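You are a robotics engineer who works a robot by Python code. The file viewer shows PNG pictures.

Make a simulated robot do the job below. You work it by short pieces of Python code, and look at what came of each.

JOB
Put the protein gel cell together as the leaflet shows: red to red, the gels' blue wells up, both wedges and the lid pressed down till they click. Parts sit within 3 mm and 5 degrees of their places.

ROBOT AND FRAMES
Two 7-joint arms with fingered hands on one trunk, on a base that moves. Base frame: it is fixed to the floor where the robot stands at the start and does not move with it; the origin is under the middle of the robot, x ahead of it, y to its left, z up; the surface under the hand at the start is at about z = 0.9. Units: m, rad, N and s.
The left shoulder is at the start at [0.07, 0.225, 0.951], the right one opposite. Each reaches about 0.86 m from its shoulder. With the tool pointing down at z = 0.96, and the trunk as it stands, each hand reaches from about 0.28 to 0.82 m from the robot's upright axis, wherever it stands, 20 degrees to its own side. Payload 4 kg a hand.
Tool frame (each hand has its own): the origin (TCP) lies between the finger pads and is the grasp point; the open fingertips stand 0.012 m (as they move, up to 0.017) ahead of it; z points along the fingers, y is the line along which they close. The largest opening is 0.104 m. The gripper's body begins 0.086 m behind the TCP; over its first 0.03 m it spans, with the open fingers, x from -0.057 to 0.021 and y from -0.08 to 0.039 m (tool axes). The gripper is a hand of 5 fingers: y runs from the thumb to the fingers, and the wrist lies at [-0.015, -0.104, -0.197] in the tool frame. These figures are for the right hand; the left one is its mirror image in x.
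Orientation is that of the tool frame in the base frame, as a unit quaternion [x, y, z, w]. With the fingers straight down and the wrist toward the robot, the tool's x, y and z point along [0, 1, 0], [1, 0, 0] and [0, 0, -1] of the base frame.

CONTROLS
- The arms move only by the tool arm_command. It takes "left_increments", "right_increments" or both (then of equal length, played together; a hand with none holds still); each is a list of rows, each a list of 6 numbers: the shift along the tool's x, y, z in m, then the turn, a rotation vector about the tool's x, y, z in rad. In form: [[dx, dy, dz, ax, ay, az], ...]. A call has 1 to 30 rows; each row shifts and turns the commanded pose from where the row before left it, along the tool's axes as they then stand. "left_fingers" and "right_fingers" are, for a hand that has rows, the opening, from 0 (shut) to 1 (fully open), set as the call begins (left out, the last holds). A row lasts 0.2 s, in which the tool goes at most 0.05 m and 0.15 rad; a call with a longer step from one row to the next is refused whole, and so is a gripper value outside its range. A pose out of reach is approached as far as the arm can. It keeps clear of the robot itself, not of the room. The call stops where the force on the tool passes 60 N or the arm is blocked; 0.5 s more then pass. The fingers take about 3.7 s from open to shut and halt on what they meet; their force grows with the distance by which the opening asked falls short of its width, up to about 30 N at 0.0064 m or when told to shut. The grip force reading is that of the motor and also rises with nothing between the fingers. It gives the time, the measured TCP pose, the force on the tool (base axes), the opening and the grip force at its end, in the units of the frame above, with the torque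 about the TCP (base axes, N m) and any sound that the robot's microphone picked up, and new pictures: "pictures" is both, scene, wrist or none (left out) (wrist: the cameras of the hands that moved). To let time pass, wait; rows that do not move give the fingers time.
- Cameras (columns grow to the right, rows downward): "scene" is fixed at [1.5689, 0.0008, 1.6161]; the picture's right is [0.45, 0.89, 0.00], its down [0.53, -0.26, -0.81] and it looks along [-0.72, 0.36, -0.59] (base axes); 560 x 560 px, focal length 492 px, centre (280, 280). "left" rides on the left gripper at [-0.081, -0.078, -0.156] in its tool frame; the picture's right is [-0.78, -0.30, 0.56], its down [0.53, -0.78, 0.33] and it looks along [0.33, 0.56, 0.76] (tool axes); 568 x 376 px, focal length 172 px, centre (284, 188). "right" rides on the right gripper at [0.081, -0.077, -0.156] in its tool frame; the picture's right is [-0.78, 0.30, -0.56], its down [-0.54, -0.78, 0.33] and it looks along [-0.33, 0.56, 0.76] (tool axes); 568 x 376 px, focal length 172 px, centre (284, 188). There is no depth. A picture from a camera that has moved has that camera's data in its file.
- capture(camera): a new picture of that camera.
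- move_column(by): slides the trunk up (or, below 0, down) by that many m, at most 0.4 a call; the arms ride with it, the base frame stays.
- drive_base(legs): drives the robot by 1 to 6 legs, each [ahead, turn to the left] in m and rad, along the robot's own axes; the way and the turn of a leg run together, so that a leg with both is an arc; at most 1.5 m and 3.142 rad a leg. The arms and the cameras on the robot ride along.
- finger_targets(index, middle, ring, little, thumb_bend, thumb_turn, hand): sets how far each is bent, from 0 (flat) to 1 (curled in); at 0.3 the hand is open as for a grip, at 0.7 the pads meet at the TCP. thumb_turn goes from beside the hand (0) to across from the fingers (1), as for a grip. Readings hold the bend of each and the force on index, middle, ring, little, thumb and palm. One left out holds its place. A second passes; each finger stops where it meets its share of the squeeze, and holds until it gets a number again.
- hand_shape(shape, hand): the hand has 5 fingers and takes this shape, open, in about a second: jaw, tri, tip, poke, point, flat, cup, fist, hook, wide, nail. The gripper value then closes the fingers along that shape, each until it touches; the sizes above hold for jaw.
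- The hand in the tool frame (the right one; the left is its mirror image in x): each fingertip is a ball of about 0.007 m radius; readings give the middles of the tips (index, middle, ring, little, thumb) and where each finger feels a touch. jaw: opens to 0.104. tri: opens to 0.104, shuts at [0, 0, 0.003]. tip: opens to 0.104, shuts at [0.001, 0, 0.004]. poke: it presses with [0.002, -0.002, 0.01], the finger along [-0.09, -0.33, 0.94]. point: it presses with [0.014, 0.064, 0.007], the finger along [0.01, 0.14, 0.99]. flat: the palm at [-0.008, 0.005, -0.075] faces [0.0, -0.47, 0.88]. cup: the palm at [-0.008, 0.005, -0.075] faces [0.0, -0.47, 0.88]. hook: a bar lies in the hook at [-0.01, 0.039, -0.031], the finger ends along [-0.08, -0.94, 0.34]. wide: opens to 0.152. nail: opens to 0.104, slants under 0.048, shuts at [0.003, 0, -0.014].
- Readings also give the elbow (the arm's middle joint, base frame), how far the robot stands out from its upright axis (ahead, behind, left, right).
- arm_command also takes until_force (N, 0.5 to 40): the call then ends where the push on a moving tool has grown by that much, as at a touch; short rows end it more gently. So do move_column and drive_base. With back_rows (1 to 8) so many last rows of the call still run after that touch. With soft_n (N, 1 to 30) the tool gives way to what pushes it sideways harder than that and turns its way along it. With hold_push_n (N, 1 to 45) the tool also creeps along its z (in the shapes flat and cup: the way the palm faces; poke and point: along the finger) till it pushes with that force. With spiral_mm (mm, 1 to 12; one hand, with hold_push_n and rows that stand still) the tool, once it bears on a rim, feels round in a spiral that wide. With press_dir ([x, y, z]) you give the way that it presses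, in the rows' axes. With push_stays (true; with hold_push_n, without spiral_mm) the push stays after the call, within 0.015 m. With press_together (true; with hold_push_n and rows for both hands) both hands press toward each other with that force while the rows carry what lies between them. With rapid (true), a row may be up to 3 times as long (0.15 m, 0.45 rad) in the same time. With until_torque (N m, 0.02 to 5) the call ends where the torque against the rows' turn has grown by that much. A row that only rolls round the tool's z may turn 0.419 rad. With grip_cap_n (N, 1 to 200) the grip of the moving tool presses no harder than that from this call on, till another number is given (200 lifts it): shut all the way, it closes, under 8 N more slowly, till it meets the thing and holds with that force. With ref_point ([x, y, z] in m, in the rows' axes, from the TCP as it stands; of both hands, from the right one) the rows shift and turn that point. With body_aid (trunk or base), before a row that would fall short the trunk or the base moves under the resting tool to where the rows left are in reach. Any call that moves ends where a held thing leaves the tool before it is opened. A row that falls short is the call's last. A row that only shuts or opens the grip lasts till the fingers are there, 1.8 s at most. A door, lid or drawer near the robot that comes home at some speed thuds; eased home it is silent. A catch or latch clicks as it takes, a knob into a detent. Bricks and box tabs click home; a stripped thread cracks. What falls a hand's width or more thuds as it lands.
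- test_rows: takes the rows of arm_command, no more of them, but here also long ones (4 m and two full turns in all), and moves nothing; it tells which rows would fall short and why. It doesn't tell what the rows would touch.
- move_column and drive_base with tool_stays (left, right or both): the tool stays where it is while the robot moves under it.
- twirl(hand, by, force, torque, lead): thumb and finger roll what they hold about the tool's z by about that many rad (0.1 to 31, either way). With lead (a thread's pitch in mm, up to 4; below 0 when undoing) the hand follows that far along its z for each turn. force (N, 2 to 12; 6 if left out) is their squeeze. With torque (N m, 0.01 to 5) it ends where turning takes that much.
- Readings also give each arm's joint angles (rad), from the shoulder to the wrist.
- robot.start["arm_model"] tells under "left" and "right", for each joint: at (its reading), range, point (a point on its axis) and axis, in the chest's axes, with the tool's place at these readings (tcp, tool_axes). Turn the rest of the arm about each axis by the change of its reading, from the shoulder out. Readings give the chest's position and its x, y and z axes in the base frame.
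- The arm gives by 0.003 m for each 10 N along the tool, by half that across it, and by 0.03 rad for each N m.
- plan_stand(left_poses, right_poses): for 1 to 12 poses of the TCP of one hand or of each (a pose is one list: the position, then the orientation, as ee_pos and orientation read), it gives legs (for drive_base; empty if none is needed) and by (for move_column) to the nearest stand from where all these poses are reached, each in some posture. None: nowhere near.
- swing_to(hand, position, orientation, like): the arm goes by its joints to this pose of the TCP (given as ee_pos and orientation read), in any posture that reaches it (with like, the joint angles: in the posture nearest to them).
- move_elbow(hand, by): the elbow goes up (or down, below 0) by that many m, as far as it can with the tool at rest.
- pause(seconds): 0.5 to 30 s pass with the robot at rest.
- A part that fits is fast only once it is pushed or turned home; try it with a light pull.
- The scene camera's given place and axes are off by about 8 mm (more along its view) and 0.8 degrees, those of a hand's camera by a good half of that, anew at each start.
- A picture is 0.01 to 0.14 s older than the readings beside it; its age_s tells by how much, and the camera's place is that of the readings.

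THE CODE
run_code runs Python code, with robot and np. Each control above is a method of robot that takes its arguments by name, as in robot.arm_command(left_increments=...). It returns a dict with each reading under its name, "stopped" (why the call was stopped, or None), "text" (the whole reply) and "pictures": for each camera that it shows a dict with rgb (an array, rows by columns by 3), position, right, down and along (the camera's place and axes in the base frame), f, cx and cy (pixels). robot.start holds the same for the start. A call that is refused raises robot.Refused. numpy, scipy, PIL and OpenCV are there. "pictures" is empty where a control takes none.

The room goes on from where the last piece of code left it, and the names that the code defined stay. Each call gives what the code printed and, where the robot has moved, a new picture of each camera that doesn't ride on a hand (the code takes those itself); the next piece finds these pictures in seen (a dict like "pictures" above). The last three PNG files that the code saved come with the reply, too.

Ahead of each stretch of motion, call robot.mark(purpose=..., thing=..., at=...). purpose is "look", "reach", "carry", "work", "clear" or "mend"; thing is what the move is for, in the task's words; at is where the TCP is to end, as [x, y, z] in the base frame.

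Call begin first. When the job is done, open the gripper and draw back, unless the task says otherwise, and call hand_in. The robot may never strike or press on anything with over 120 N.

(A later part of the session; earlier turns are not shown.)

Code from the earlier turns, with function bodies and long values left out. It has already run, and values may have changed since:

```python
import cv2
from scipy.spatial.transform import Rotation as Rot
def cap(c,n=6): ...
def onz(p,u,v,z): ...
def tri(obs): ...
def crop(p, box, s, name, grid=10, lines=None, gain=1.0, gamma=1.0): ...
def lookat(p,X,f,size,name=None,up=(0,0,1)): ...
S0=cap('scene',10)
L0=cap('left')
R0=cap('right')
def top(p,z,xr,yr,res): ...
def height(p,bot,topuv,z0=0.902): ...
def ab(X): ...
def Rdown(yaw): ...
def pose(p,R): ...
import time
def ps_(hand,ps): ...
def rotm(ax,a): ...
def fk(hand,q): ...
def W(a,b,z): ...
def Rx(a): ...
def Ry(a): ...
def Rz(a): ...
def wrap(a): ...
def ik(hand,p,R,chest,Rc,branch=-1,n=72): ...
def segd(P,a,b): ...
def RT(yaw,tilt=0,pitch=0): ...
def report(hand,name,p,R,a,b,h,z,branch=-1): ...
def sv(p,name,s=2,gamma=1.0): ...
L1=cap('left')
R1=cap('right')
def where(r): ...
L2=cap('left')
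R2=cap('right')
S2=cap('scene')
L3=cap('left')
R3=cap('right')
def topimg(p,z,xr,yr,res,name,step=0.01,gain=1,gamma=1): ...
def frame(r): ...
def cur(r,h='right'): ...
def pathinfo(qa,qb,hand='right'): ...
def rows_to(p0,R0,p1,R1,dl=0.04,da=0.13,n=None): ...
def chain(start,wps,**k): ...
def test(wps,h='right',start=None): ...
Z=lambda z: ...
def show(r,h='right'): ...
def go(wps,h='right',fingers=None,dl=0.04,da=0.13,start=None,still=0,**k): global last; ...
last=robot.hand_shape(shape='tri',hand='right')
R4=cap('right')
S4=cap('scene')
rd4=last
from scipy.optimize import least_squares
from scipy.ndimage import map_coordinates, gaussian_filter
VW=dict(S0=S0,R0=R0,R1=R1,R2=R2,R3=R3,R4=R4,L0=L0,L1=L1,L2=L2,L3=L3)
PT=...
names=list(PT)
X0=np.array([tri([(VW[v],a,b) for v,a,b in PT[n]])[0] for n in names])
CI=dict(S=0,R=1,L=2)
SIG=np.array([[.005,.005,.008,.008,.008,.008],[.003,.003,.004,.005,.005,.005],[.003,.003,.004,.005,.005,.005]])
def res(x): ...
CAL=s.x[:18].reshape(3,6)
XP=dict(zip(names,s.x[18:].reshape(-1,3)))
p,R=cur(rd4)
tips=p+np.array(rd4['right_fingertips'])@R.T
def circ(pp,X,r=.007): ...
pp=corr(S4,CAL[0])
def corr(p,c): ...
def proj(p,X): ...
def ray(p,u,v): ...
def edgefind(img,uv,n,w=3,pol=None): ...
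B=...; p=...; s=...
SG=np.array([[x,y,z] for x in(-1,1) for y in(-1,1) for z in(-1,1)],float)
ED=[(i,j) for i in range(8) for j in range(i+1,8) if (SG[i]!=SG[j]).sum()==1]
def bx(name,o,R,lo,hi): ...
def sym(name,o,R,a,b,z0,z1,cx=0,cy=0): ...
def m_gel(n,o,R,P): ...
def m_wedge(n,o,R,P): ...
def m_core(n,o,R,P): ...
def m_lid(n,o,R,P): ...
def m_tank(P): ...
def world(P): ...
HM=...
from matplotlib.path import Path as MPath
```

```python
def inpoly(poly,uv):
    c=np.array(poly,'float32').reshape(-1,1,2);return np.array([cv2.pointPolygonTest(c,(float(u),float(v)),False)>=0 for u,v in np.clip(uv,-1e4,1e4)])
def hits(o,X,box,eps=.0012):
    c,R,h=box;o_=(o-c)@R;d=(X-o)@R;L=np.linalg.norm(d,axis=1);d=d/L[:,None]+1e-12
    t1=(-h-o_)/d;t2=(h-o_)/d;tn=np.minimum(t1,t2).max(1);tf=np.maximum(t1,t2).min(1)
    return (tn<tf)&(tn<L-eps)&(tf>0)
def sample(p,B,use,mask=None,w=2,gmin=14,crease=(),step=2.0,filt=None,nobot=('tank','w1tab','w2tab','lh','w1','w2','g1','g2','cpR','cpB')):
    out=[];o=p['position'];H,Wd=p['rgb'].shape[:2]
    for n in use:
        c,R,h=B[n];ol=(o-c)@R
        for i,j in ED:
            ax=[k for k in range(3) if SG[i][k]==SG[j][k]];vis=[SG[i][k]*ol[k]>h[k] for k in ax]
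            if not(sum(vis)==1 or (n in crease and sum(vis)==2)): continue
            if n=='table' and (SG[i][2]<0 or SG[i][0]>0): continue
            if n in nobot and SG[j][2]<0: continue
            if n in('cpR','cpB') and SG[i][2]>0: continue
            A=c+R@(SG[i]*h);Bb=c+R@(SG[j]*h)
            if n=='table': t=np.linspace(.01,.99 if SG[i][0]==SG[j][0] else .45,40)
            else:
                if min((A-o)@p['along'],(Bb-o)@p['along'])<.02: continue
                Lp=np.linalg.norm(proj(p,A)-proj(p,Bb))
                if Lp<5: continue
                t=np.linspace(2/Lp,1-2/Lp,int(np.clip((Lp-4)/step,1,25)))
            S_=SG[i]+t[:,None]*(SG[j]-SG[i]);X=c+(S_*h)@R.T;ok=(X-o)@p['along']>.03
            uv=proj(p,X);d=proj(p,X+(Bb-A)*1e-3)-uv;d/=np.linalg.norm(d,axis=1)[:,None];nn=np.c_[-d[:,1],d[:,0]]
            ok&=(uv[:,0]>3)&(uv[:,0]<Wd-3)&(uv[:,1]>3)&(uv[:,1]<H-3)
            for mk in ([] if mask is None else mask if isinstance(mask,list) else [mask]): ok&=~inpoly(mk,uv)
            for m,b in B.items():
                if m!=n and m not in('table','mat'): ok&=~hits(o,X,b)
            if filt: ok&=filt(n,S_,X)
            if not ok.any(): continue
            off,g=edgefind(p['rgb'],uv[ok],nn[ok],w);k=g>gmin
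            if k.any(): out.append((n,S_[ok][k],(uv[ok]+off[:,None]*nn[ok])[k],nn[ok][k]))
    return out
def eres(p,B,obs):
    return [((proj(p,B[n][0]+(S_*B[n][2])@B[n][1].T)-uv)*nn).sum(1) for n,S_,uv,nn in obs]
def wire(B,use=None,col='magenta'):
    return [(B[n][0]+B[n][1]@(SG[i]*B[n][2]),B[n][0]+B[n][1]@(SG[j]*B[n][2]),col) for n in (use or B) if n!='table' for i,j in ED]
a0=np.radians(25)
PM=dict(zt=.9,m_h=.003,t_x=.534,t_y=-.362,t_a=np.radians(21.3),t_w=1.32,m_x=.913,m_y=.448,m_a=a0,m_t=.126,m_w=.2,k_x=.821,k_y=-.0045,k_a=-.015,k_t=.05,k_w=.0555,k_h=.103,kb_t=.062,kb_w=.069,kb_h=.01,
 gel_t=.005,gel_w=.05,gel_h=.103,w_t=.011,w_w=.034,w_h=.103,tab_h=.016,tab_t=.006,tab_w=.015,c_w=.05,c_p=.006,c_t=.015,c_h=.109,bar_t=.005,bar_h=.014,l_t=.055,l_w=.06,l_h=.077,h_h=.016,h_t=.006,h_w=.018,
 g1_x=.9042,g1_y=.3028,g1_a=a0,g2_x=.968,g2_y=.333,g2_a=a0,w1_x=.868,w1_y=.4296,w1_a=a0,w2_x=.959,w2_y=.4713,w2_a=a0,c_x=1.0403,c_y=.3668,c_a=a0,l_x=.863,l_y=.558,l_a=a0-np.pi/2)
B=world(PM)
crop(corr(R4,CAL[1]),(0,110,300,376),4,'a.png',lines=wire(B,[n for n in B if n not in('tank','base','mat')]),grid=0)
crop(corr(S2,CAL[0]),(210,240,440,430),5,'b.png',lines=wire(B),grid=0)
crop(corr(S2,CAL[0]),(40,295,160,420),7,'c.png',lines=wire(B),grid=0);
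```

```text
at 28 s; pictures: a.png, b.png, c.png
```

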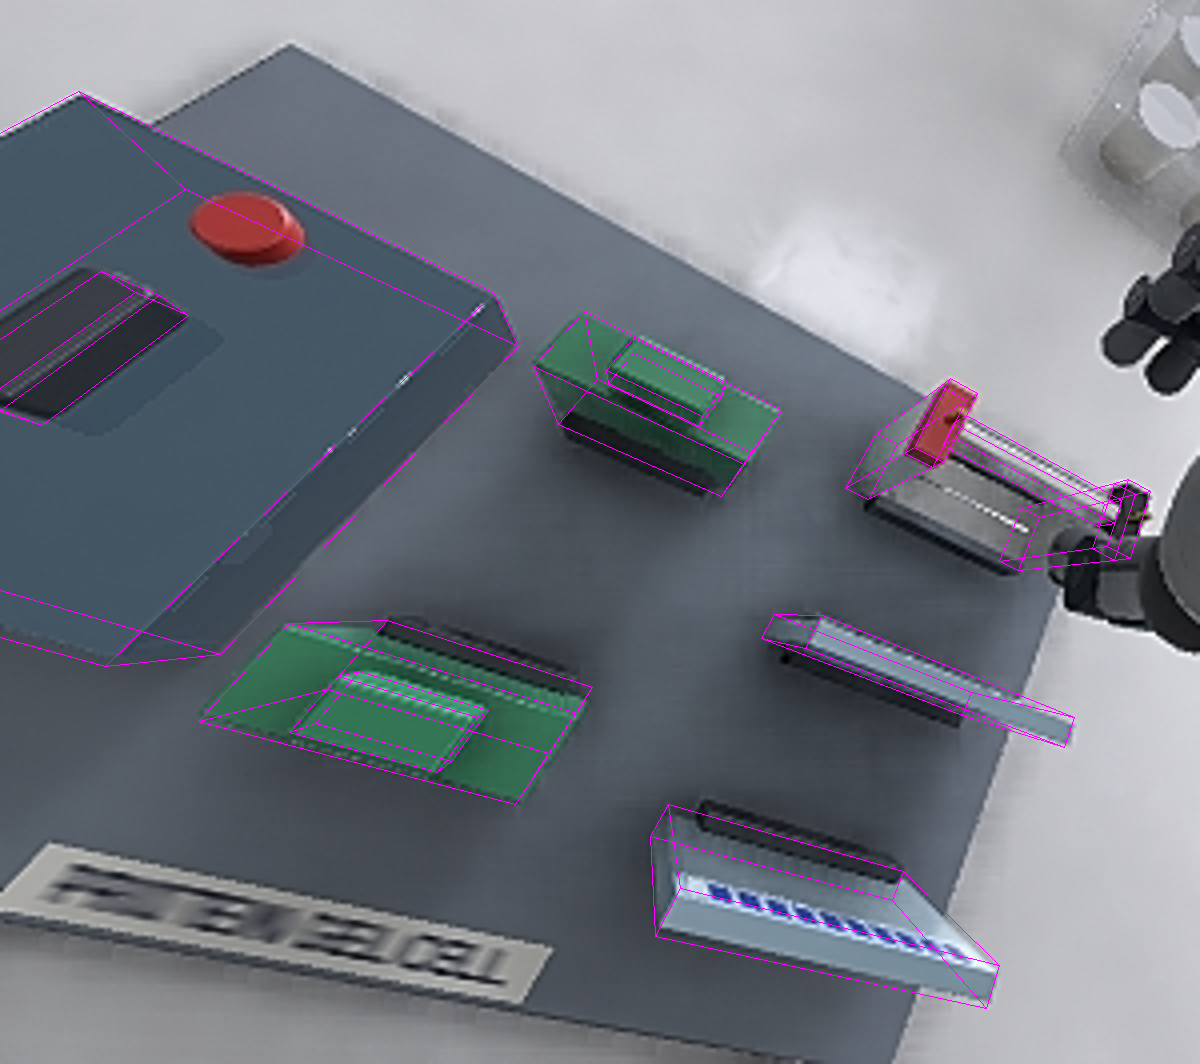

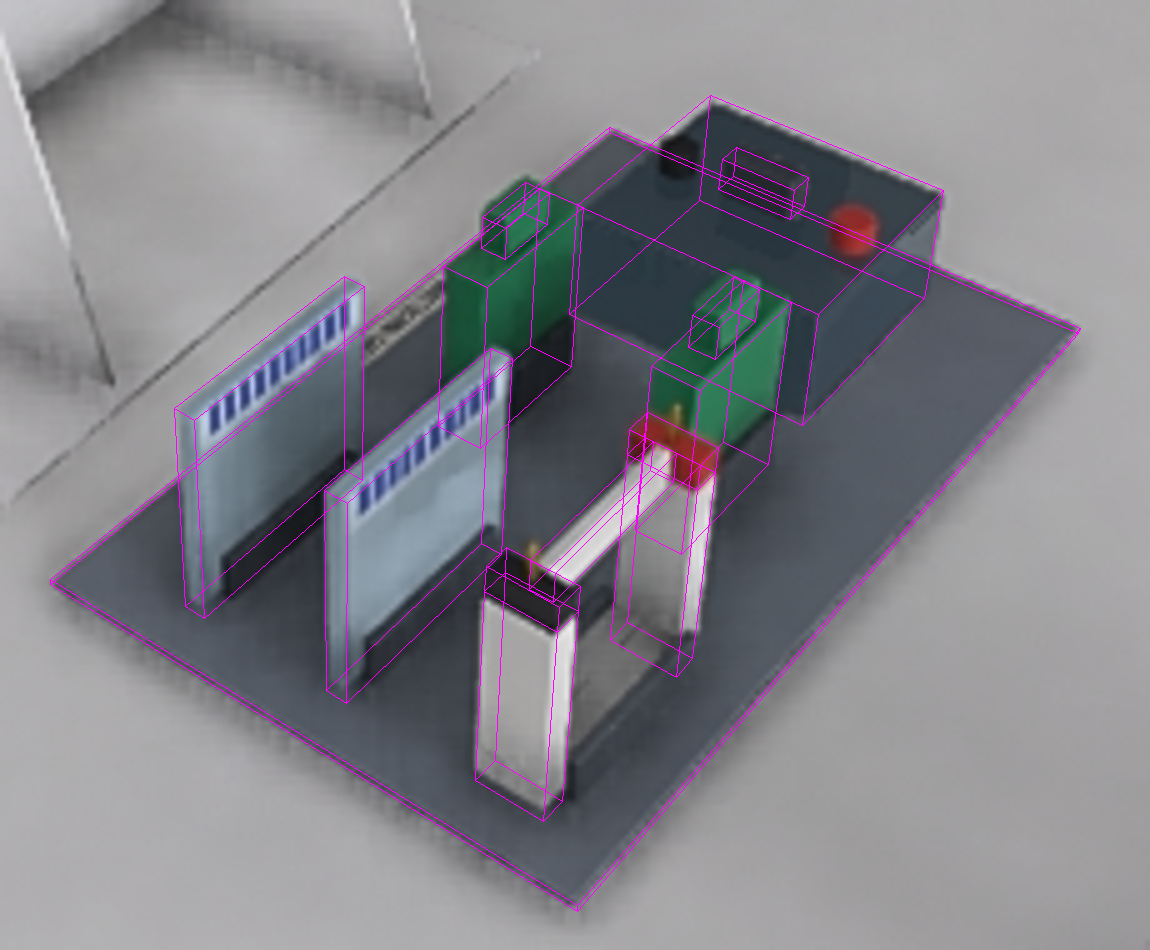

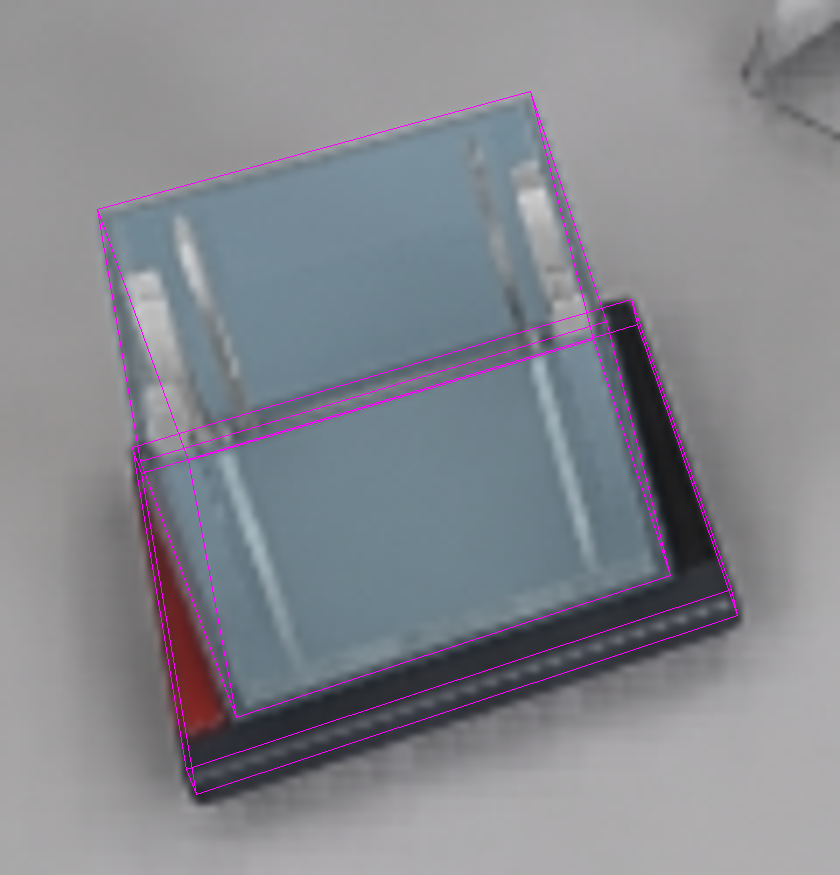

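```python
TKU=['tank','base']
PARTS=['g1','g2','w1','w1tab','w2','w2tab','cR','cB','cpR','cpB','cbar','l','lh']
VIEWS=[('S2',S2,['table','mat']+TKU+PARTS,None),('R0',R0,['table']+TKU,[np.array([(282,165),(335,150),(400,200),(400,300),(245,296),(245,270),(295,215)]),np.array([(298,60),(340,60),(340,140),(298,140)])]),
 ('R3',R3,['table']+TKU,HM['R']),('R4',R4,['mat']+PARTS,np.array([(272,175),(335,150),(400,200),(400,300),(300,280),(258,262),(258,240),(288,242),(288,215)])),
 ('L0',L0,['table']+TKU,HM['L']),('L1',L1,['table']+TKU,HM['L']),('L2',L2,['table']+TKU,HM['L']),('L3',L3,TKU,HM['L'])]
CAL8=np.c_[CAL,np.zeros((3,2))]
SIG8=np.c_[SIG,np.full(3,.004),np.full(3,1e-5)]
def bundle(PM,CAL8,VIEWS,ws=(3,2,1.5),free=None,extra=None,vs=(.0005,.0012)):
    keys=free or list(PM);nk=len(keys);nv=len(VIEWS);P0=dict(PM)
    x=np.r_[[PM[k] for k in keys],CAL8[:,:7].ravel(),np.zeros(6*nv)]
    def un(x):
        P=dict(PM);P.update(zip(keys,x[:nk]));c=np.c_[x[nk:nk+21].reshape(3,7),np.zeros(3)];dv=x[nk+21:].reshape(nv,6)
        return P,c,dv,[corr(corr(v[1],c[CI[v[0][0]]]),dv[i]*(v[0][0]!='S')) for i,v in enumerate(VIEWS)]
    sg=np.array([.05 if k.endswith('_a') else .001 if k=='m_h' else .01 for k in keys]);x00=x[:nk].copy()
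    for w in ws:
        P,c,dv,cams=un(x);B=world(P)
        obs=[sample(cams[i],B,v[2],v[3],w=w,crease=('g1','g2','cbar')) for i,v in enumerate(VIEWS)]
        def f(x):
            P,c,dv,cams=un(x);B=world(P);r=[]
            for i in range(nv):
                for e in eres(cams[i],B,obs[i]):
                    e=e/.25;r.append(np.sign(e)*np.sqrt(2*np.log1p(e*e/2))*min(1,np.sqrt(3/len(e))))
            r+=[(x[:nk]-x00)/sg,(c/SIG8).ravel(),(dv/np.repeat(vs,3)).ravel()]
            if extra: r.append(extra(P,c))
            return np.concatenate(r)
        s=least_squares(f,x,x_scale=.005,max_nfev=15);x=s.x
    P,c,dv,cams=un(x);B=world(P);sd=np.sqrt(np.diag(np.linalg.inv(s.jac.T@s.jac)))
    for i,v in enumerate(VIEWS):
        e=np.concatenate(eres(cams[i],B,obs[i]));print(v[0],len(e),np.median(abs(e)).round(2),dv[i].round(4))
    return P,c,dict(zip(keys,sd)),cams
t=time.time()
PM2,CAL8,sd,cams=bundle(PM,CAL8,VIEWS);print(time.time()-t)
print(CAL8);print('; '.join(f'{k} {v:.4f}({sd[k]*1e3:.1f})' for k,v in PM2.items()))
B=world(PM2)
crop(cams[3],(150,170,310,376),5,'a.png',lines=wire(B,PARTS)+sum([circ(cams[3],t) for t in tips],[]),grid=0)
crop(cams[0],(210,240,440,430),5,'b.png',lines=wire(B),grid=0)
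pp=corr(S4,CAL8[0]);crop(pp,(295,245,375,320),10,'c.png',lines=sum([circ(pp,t,.005) for t in tips],[]));
```

```text
S2 718 0.15 [ 0.  0. -0.  0. -0.  0.]
R0 103 0.14 [ 0.0001 -0.0002  0.0001  0.0007  0.0008 -0.0001]
R3 145 0.12 [-0.      0.0002 -0.0002 -0.001  -0.0004 -0.0004]
R4 509 0.15 [-0.     -0.      0.0001  0.0004 -0.0006  0.0005]
L0 71 0.17 [ 0.0002  0.0001  0.     -0.0001  0.0006  0.0008]
L1 101 0.16 [ 0.      0.     -0.0003 -0.0009  0.0003 -0.0003]
L2 47 0.12 [-0.0001 -0.      0.      0.0005  0.     -0.0003]
L3 31 0.1 [-0.0001 -0.      0.0001  0.     -0.0009 -0.0002]
38.80375075340271
[[-0.      0.0074  0.0171  0.0006  0.0016  0.0028  0.0013  0.    ]
 [ 0.003  -0.002  -0.0013  0.0018 -0.0037  0.0017 -0.0019  0.    ]
 [ 0.0005  0.0037 -0.0042 -0.0081 -0.0006  0.0012  0.0024  0.    ]]
zt 0.9039(2.3); m_h 0.0034(0.7); t_x 0.5321(1.0); t_y -0.3628(1.1); t_a 0.3690(1.4); t_w 1.3106(2.1); m_x 0.9137(0.9); m_y 0.4453(0.9); m_a 0.4335(2.0); m_t 0.1246(0.3); m_w 0.1997(0.5); k_x 0.8219(0.6); k_y -0.0046(0.6); k_a -0.0154(2.3); k_t 0.0514(0.3); k_w 0.0557(0.1); k_h 0.0998(0.6); kb_t 0.0652(0.4); kb_w 0.0692(0.2); kb_h 0.0103(0.8); gel_t 0.0035(0.1); gel_w 0.0502(0.2); gel_h 0.1007(0.6); w_t 0.0094(0.1); w_w 0.0347(0.1); w_h 0.1049(0.7); tab_h 0.0189(0.6); tab_t 0.0055(0.2); tab_w 0.0135(0.1); c_w 0.0511(0.2); c_p 0.0065(0.1); c_t 0.0147(0.1); c_h 0.1042(0.6); bar_t 0.0028(0.2); bar_h 0.0177(0.7); l_t 0.0559(0.3); l_w 0.0596(0.2); l_h 0.0748(1.0); h_h 0.0207(1.0); h_t 0.0079(0.5); h_w 0.0169(0.2); g1_x 0.9027(0.8); g1_y 0.3025(0.7); g1_a 0.4332(2.9); g2_x 0.9665(0.8); g2_y 0.3317(0.8); g2_a 0.4345(2.9); w1_x 0.8668(0.9); w1_y 0.4284(0.8); w1_a 0.4340(5.6); w2_x 0.9570(0.9); w2_y 0.4704(0.9); w2_a 0.4217(5.2); c_x 1.0389(0.9); c_y 0.3651(0.8); c_a 0.4361(2.9); l_x 0.8614(1.0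); l_y 0.5584(1.0); l_a -1.1330(3.7)
at 28 s; pictures: a.png, b.png, c.png
```

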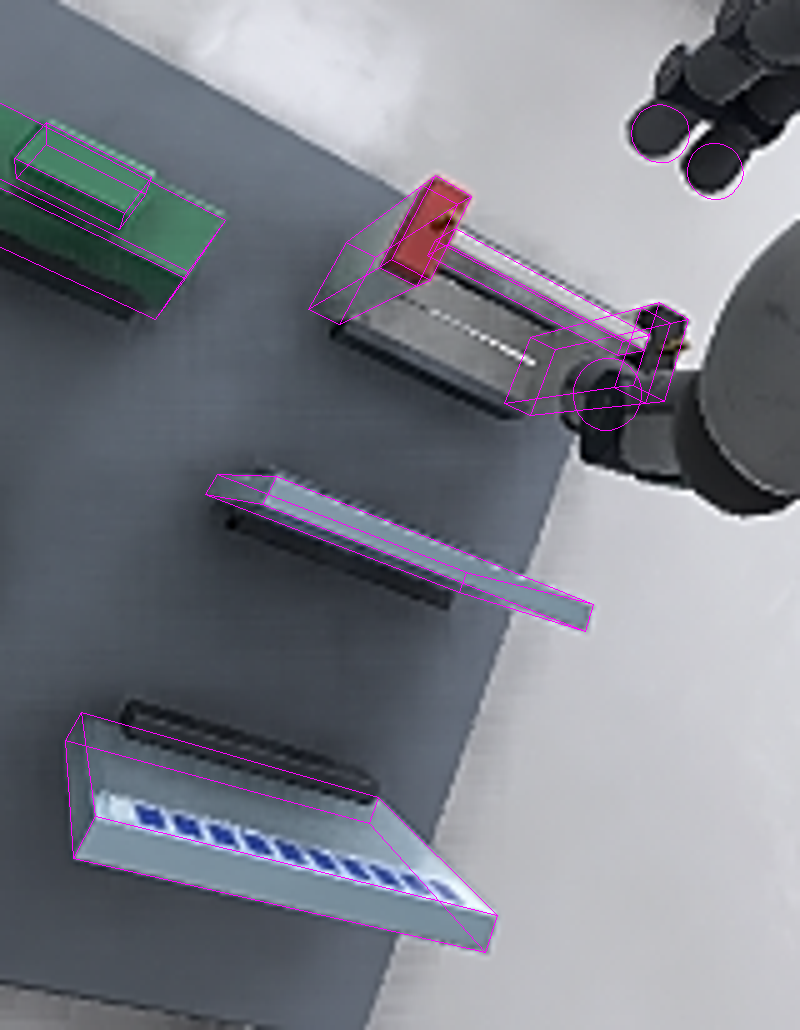

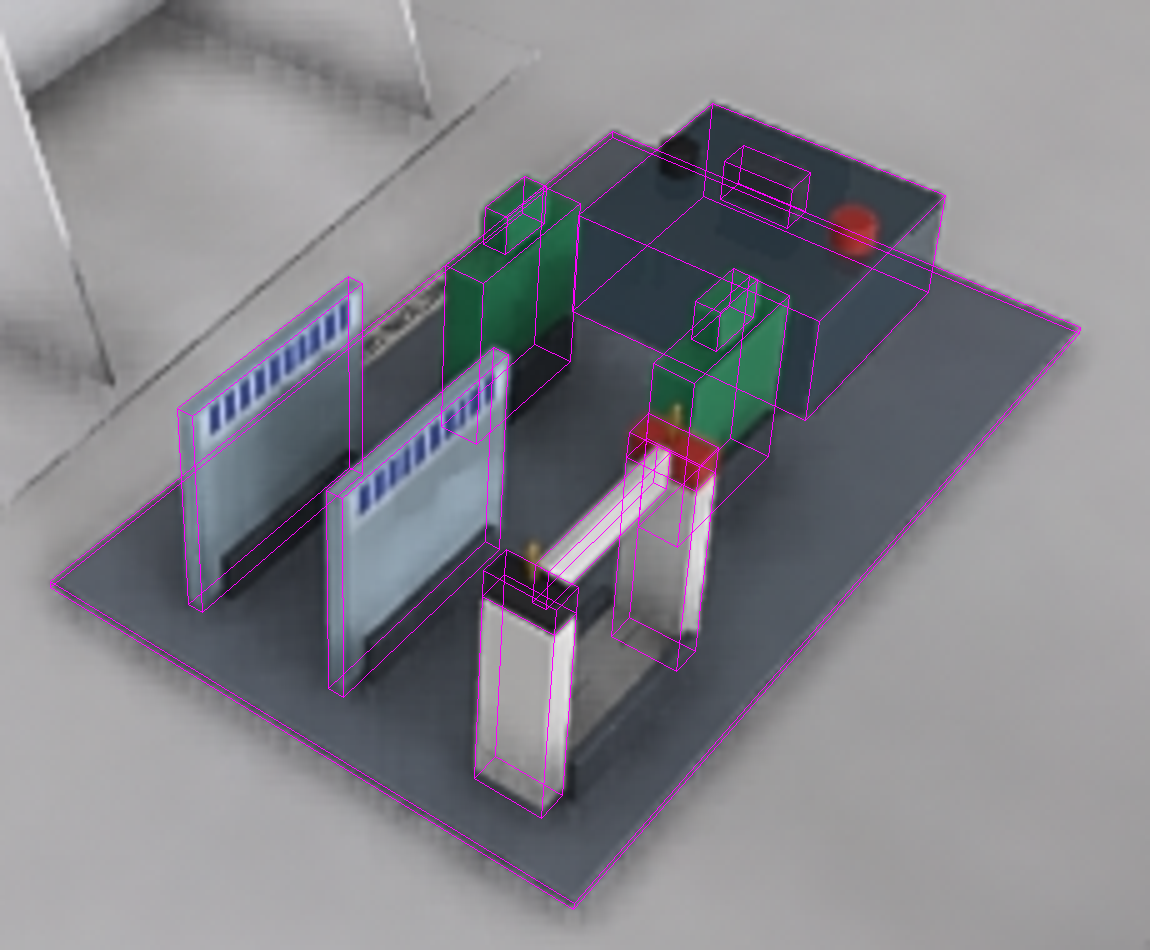

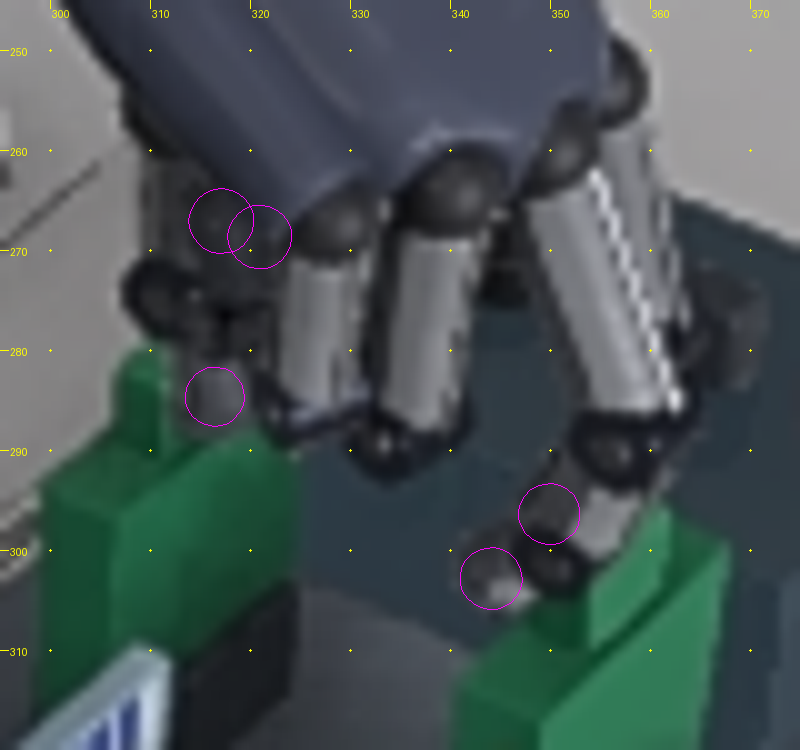

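```python
PM=PM2
p,R=cur(rd4);pp=corr(S4,CAL8[0])
def ontoolx(pp,u,v,x,p,R):
    o,d=ray(pp,u,v);o=R.T@(o-p);d=R.T@d;return o+d*(x-o[0])/d[0]
for n,u,v,x in [('ringPIP',334.5,288.5,-.027),('littlePIP',326,285,-.042),('midPIP',357,289,-.010),('midDIP',349.5,301.3,-.0095),('midtip',343.5,302.5,-.0093),('thumbIP',311,275,0),('midMCP',351,260,-.01)]:
    print(n,ontoolx(pp,u,v,x,p,R))
crop(pp,(270,180,390,320),8,'a.png',gamma=.55,grid=0);
```

```text
ringPIP [-0.027   0.0215 -0.0299]
littlePIP [-0.042   0.0149 -0.0423]
midPIP [-0.01    0.0516 -0.0333]
midDIP [-0.0095  0.0406 -0.0031]
midtip [-0.0093  0.0298  0.0049]
thumbIP [ 0.     -0.0427 -0.012 ]
midMCP [-0.01    0.0359 -0.0807]
at 28 s; pictures: a.png
```

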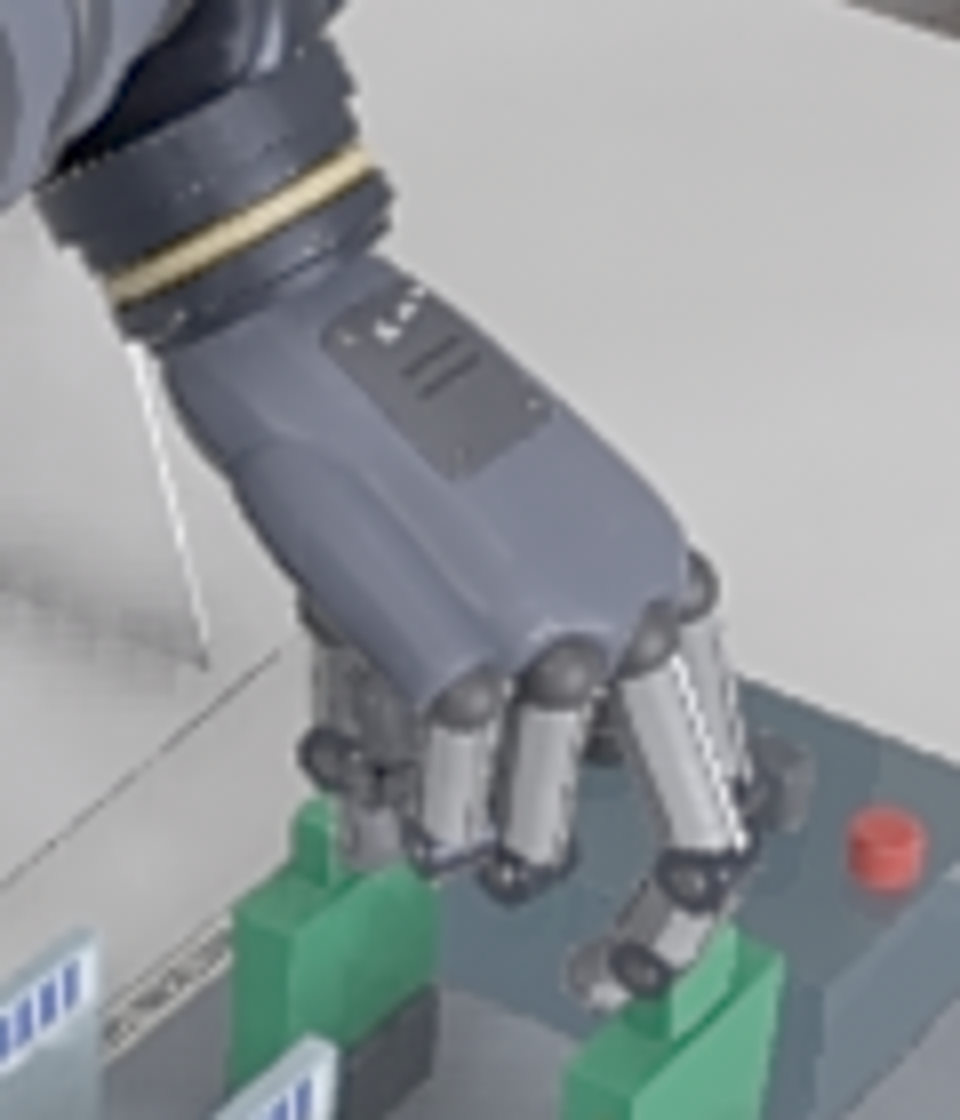

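```python
cp=np.array([PM['c_x'],PM['c_y'],0])
robot.mark(purpose="reach",thing="electrode core",at=(cp+Z(1.0055)).tolist())
r=go([(cp+Z(1.05),RT(24.9)),(cp+Z(1.0055),RT(24.9),dict(dl=.015))],fingers=0.25,dl=.025)
rd5=last;R5=cap('right');S5=cap('scene')
def tipsw(r,h='right'):
    p,R=cur(r,h);return p+np.array(r[h+'_fingertips'])@R.T
B=world(PM);CU=['cR','cB','cpR','cpB','cbar']
pp=corr(R5,CAL8[1]);crop(pp,(190,150,340,290),7,'a.png',lines=wire(B,CU)+sum([circ(pp,t) for t in tipsw(last)[[0,1,4]]],[]),grid=0)
crop(pp,(190,150,340,290),7,'b.png')
sv(R5,'c.png')
```

```text
t 30.1 p [1.0414 0.3669 1.0055] yaw 24.91 z [ 0.0017 -0.0011 -1.    ] F [-0.2, -0.3, -0.2] M [-0.02, 0.01, 0.01] w 0.0259 gf 0.1 ff [0.0, 0.0, 0.0, 0.1, 0.0, 0.1] 
  q [1.585, 0.737, -1.932, 1.148, -2.014, 1.52, -1.107] elb [1.1463, 0.0862, 1.2987] stop None
  * right joints allow a turn about the tool's z of [0.698, -1.571]
at 30 s; pictures: scene, a.png, b.png, c.png
```

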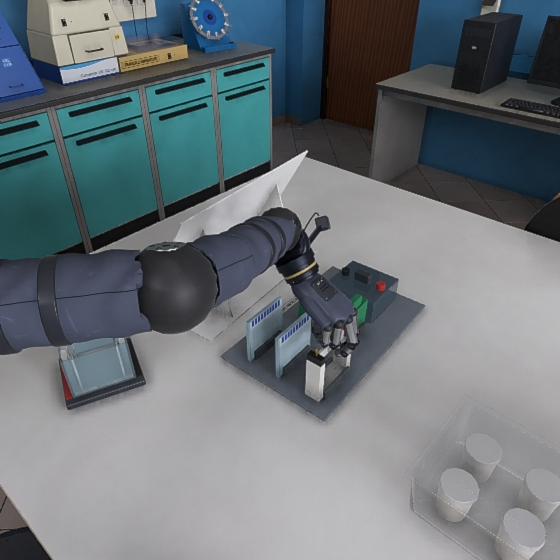

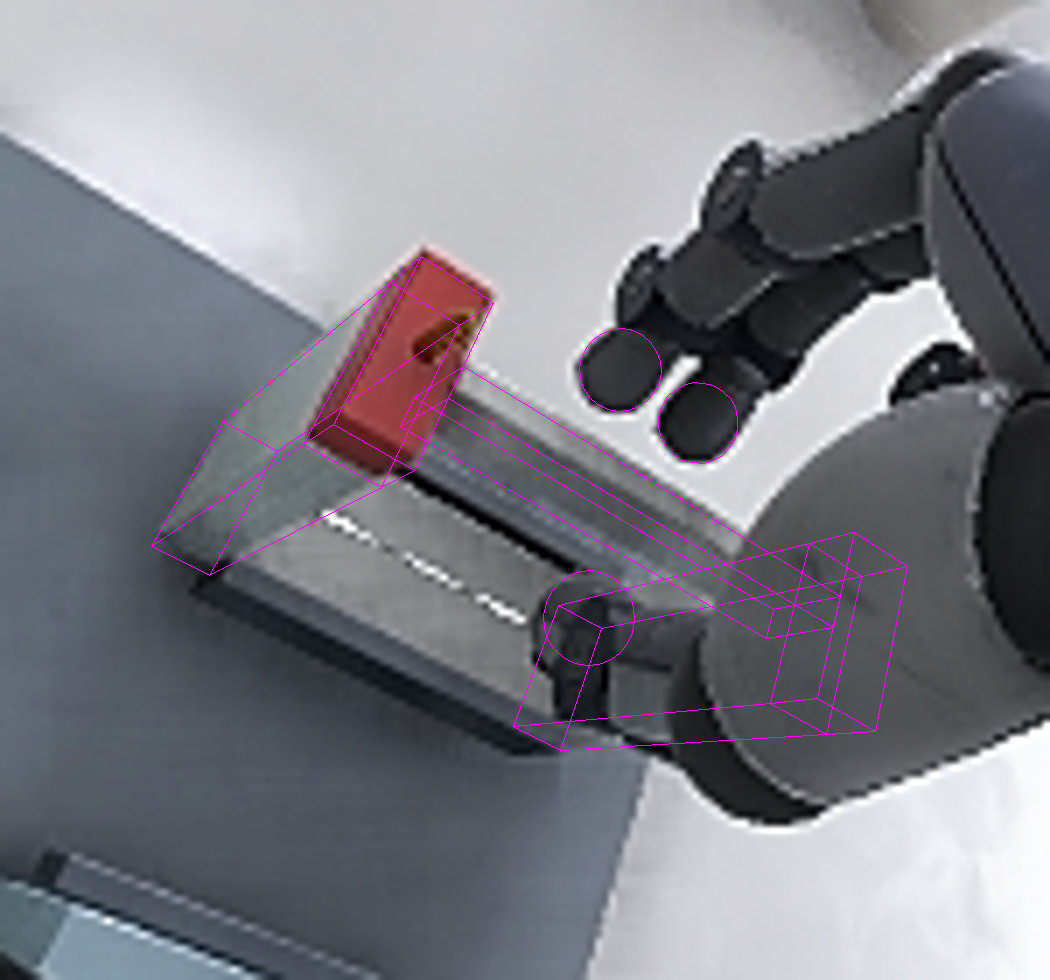

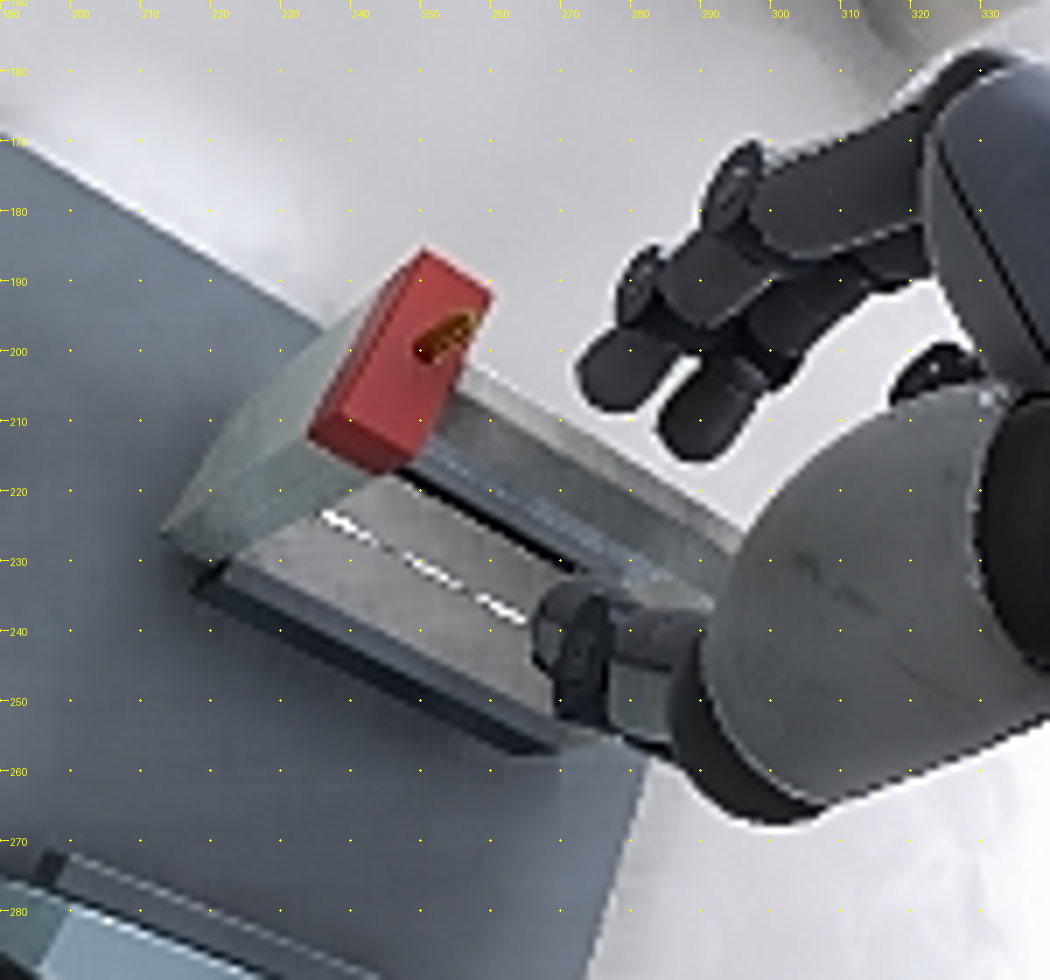

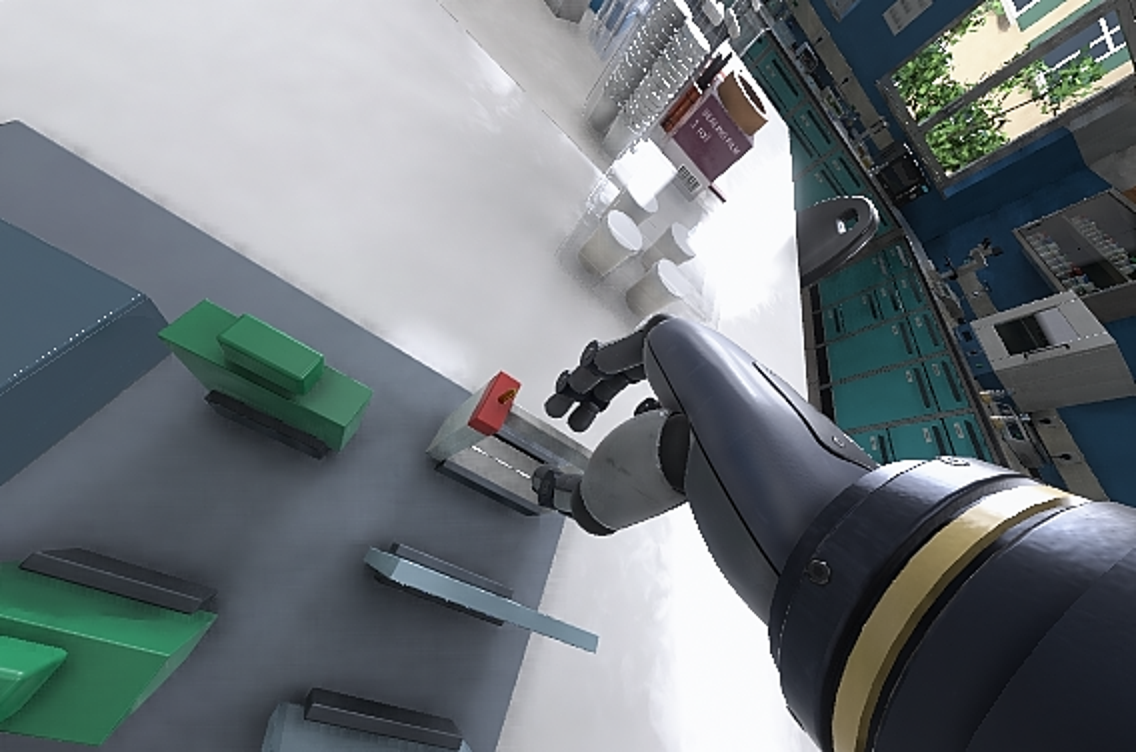

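```python
for r in (rd4,rd5): print(r['chest position'],r['chest axes'],r['robot x, y, heading'])
r=robot.capture(camera='right');print([k for k in r]);print(r['text'])
def fkpos(r,h='right'):
    ch,Rc=frame(r);p,R,_,_=fk(h,r[h+'_joint angles']);return ch+Rc@p
print(fkpos(rd4),rd4['right_ee_pos'],fkpos(rd5),rd5['right_ee_pos'])
for rd,pc in ((rd4,R4),(rd5,R5),(robot.start,R0)):
    p,R=cur(rd);print(R.T@(pc['position']-p),R.T@pc['along'])
MR5=np.array([(268,200),(278,180),(335,150),(400,200),(400,300),(300,280),(262,256),(262,230),(290,232),(292,220)])
VIEWS.append(('R5',R5,['mat']+PARTS,MR5))
PM,CAL8,sd,cams=bundle(PM,CAL8,VIEWS,ws=(2,1.5))
print(CAL8);print('; '.join(f'{k} {v:.4f}({sd[k]*1e3:.1f})' for k,v in PM.items()))
crop(R5,(60,135,200,240),8,'a.png',gamma=.7);
```

```text
[0.8763, -0.3841, 1.2991] [[-0.3893, 0.9211, 0.0001], [-0.9211, -0.3893, -0.0003], [-0.0003, -0.0002, 1.0]] [0.8741, -0.3863, 1.967]
[0.8763, -0.3845, 1.3004] [[-0.3894, 0.9211, -0.0003], [-0.9211, -0.3894, 0.0001], [-0.0001, 0.0003, 1.0]] [0.8741, -0.3863, 1.967]
['stopped', 'text', 'taken', 'pictures']
taken
[1.0202 0.3733 1.1045] [1.018, 0.3728, 1.1058] [1.042  0.3661 1.0065] [1.0414, 0.3669, 1.0055]
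[ 0.0819 -0.0786 -0.1564] [-0.3323  0.5577  0.7606]
[ 0.0826 -0.0804 -0.1578] [-0.3351  0.5573  0.7597]
[ 0.0814 -0.0796 -0.157 ] [-0.3358  0.5568  0.7598]
S2 718 0.17 [ 0. -0.  0. -0. -0.  0.]
R0 103 0.15 [ 0.0002 -0.0004  0.0001  0.0009  0.0009  0.    ]
R3 145 0.1 [ 0.      0.0003 -0.0001 -0.0013 -0.0001 -0.0005]
R4 520 0.17 [-0.0002 -0.0006 -0.0003 -0.0001  0.0009  0.0006]
L0 70 0.17 [ 0.0002  0.0001 -0.     -0.0001  0.0007  0.0009]
L1 101 0.14 [ 0.0001  0.     -0.0002 -0.0008  0.0003 -0.0004]
L2 47 0.12 [-0.0001 -0.      0.0001  0.0005 -0.0001 -0.0002]
L3 31 0.16 [-0.0002 -0.      0.0001 -0.0001 -0.001  -0.0002]
R5 359 0.16 [ 0.0001  0.0007  0.0003  0.0007 -0.002   0.    ]
[[-0.0012  0.0067  0.0185  0.0002  0.0024  0.0027  0.0003  0.    ]
 [ 0.0038 -0.0009 -0.0013  0.0032 -0.0051  0.0026 -0.0021  0.    ]
 [ 0.0001  0.004  -0.0044 -0.0075 -0.0004  0.0012  0.0019  0.    ]]
zt 0.9045(2.3); m_h 0.0037(0.7); t_x 0.5322(1.0); t_y -0.3629(1.0); t_a 0.3692(1.3); t_w 1.3101(2.1); m_x 0.9137(0.8); m_y 0.4450(0.8); m_a 0.4324(1.9); m_t 0.1244(0.3); m_w 0.1996(0.5); k_x 0.8218(0.6); k_y -0.0047(0.6); k_a -0.0157(2.3); k_t 0.0513(0.3); k_w 0.0556(0.1); k_h 0.0998(0.6); kb_t 0.0651(0.4); kb_w 0.0691(0.2); kb_h 0.0103(0.8); gel_t 0.0035(0.0); gel_w 0.0502(0.1); gel_h 0.1006(0.5); w_t 0.0094(0.1); w_w 0.0345(0.1); w_h 0.1037(0.5); tab_h 0.0173(0.3); tab_t 0.0062(0.1); tab_w 0.0140(0.1); c_w 0.0512(0.2); c_p 0.0065(0.1); c_t 0.0148(0.1); c_h 0.1043(0.5); bar_t 0.0025(0.1); bar_h 0.0179(0.5); l_t 0.0561(0.2); l_w 0.0597(0.2); l_h 0.0736(1.0); h_h 0.0202(0.9); h_t 0.0083(0.5); h_w 0.0170(0.1); g1_x 0.9028(0.8); g1_y 0.3022(0.7); g1_a 0.4315(2.8); g2_x 0.9664(0.8); g2_y 0.3314(0.7); g2_a 0.4316(2.2); w1_x 0.8669(0.8); w1_y 0.4279(0.8); w1_a 0.4295(3.7); w2_x 0.9570(0.8); w2_y 0.4697(0.8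); w2_a 0.4237(3.6); c_x 1.0389(0.8); c_y 0.3646(0.8); c_a 0.4368(2.6); l_x 0.8614(0.9); l_y 0.5582(0.9); l_a -1.1340(2.9)
at 30 s; pictures: a.png
```

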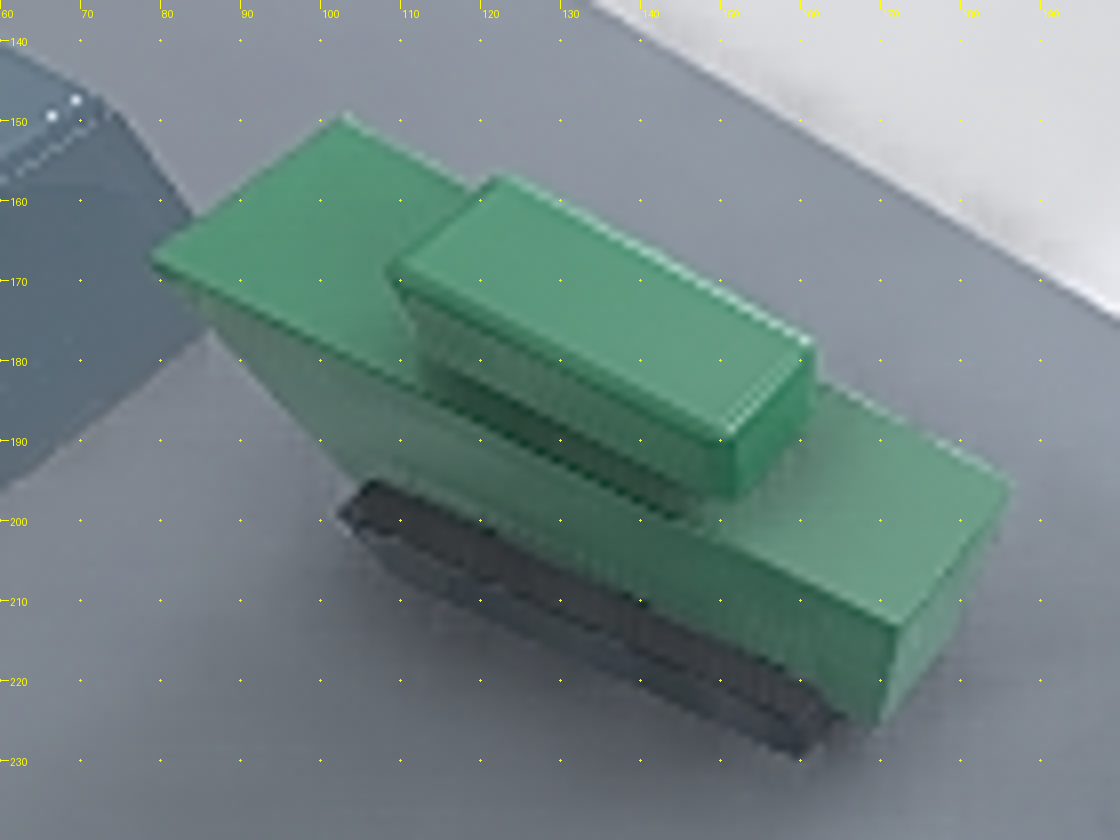

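```python
PAIRS=[(robot.start,R0),(rd4,R4),(rd5,R5)]
def camM(p):
    M=np.c_[p['right'],p['down'],p['along']];u,_,vt=np.linalg.svd(M);return u@vt
HE={'right':(np.array([.0812,-.0775,-.156]),Rot.from_matrix([cur(r)[1].T@camM(c) for r,c in PAIRS]).mean().as_matrix())}
Mx=np.diag([-1.,1,1]);HE['left']=(Mx@HE['right'][0],Mx@HE['right'][1]@Mx);print(HE)
def toolcam(pic,h='right',p=np.zeros(3),R=np.eye(3)):
    q=dict(pic);q['position']=p+R@HE[h][0];q['right'],q['down'],q['along']=(R@HE[h][1]).T
    return corr(q,CAL8[1 if h=='right' else 2])
def tcp_from_cam(cam,h='right'):
    t=toolcam(R0,h);R=camM(cam)@camM(t).T;return cam['position']-R@t['position'],R
for i,rd in ((3,rd4),(8,rd5)):
    p,R=tcp_from_cam(cams[i]);print(p,rd['right_ee_pos'],'core top in tool',R.T@(np.array([PM['c_x'],PM['c_y'],PM['zt']+PM['m_h']+PM['c_h']])-p))
# fingertip circles
def fit_tip(pic,c0,ang,r0=5.6):
    c=np.array(c0,float);r=r0
    for w in (2.5,1.5):
        a=np.radians(np.linspace(*ang,14));n=np.c_[np.cos(a),np.sin(a)];uv=c+r*n;o,g=edgefind(pic['rgb'],uv,n,w);P_=uv+o[:,None]*n
        s=least_squares(lambda x:np.linalg.norm(P_-x[:2],axis=1)-x[2],np.r_[c,r],loss='soft_l1',f_scale=.2);c=s.x[:2];r=s.x[2]
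    return c,r
for pic,rd in ((R4,rd4),(R5,rd5)):
    tc=toolcam(pic)
    for i in (0,1):
        uv=proj(tc,rd['right_fingertips'][i]);c,r_=fit_tip(pic,uv,(50,220));print(uv,c-uv,r_)
```

```text
{'right': (array([ 0.0812, -0.0775, -0.156 ]), array([[-0.7749, -0.5364, -0.3344],
       [ 0.2964, -0.7756,  0.5573],
       [-0.5583,  0.3327,  0.76  ]])), 'left': (array([-0.0812, -0.0775, -0.156 ]), array([[-0.7749,  0.5364,  0.3344],
       [-0.2964, -0.7756,  0.5573],
       [ 0.5583,  0.3327,  0.76  ]]))}
[1.0167 0.3739 1.1064] [1.018, 0.3728, 1.1058] core top in tool [-0.0176  0.0165  0.0939]
[1.038  0.3665 1.0068] [1.0414, 0.3669, 1.0055] core top in tool [-0.002  -0.     -0.0057]
[280.7356 196.1247] [0.2333 0.1279] 5.399141450612512
[291.7553 203.68  ] [ 0.124  -0.3724] 5.382509839491522
[277.4693 203.2508] [0.6543 0.254 ] 5.635278054385733
[288.8158 210.9273] [ 0.734  -0.2946] 5.5550583008694945
at 30 s; pictures: none, as the robot has not moved
```

```python
CMD={'right':(cp+Z(1.0055),RT(24.9))}
def go(wps,h='right',fingers=None,dl=0.04,da=0.13,still=0,**k):
    global last
    rows=chain(CMD[h],wps,dl=dl,da=da)+[[0.]*6]*still
    if fingers is not None: k[h+'_fingers']=float(fingers)
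    while rows:
        last=robot.arm_command(**{h+'_increments':rows[:30]},**k);rows=rows[30:]
        if last['stopped']:break
    if last['stopped']: CMD[h]=cur(last,h)
    elif wps: CMD[h]=(np.array(wps[-1][0],float),wps[-1][1])
    show(last,h);return last
r=go([],fingers=0,still=1,grip_cap_n=20)
print(r['right_fingertips'])
R6=cap('right',3)
if 0.001<r['right_gripper_width']<0.009:
    robot.mark(purpose="carry",thing="electrode core",at=[0.822,-0.005,1.01])
    r=go([(cp+Z(1.03),RT(24.9),dict(dl=.012)),(cp+Z(1.135),RT(24.9),dict(dl=.03))])
rd7=last;R7=cap('right');S7=cap('scene')
print(r['right_fingertips'])
crop(R6,(190,150,340,290),6,'a.png');crop(R7,(190,150,340,290),6,'b.png');crop(S7,(270,220,400,380),6,'c.png');
```

```text
t 31.8 p [1.0416 0.3669 1.0058] yaw 24.91 z [ 0.0017 -0.0011 -1.    ] F [0.1, 0.1, 0.6] M [0.03, -0.02, -0.04] w 0.0 gf 19.4 ff [9.9, 9.3, 0.0, 0.0, 18.6, 0.0] 
  q [1.585, 0.737, -1.932, 1.148, -2.014, 1.522, -1.107] elb [1.1463, 0.0862, 1.2987] stop None
  * left_mean force [-0.07, 0.1, -0.05]
  * right_mean force [0.24, 0.09, 0.14]
  * right_touch [[0.009, 0.0011, 0.0038], [-0.0059, 0.0007, 0.0029], None, None, [0.0015, -0.0044, 0.0016]]
  * right joints allow a turn about the tool's z of [0.698, -1.571]
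[[0.0092, 0.0052, 0.0035], [-0.0061, 0.0061, 0.003], [-0.0251, -0.0066, -0.0603], [-0.0353, -0.0081, -0.0659], [0.001, -0.0105, 0.0027]]
[[0.0092, 0.0052, 0.0035], [-0.0061, 0.0061, 0.003], [-0.0251, -0.0066, -0.0603], [-0.0353, -0.0081, -0.0659], [0.001, -0.0105, 0.0027]]
at 32 s; pictures: scene, a.png, b.png, c.png
```

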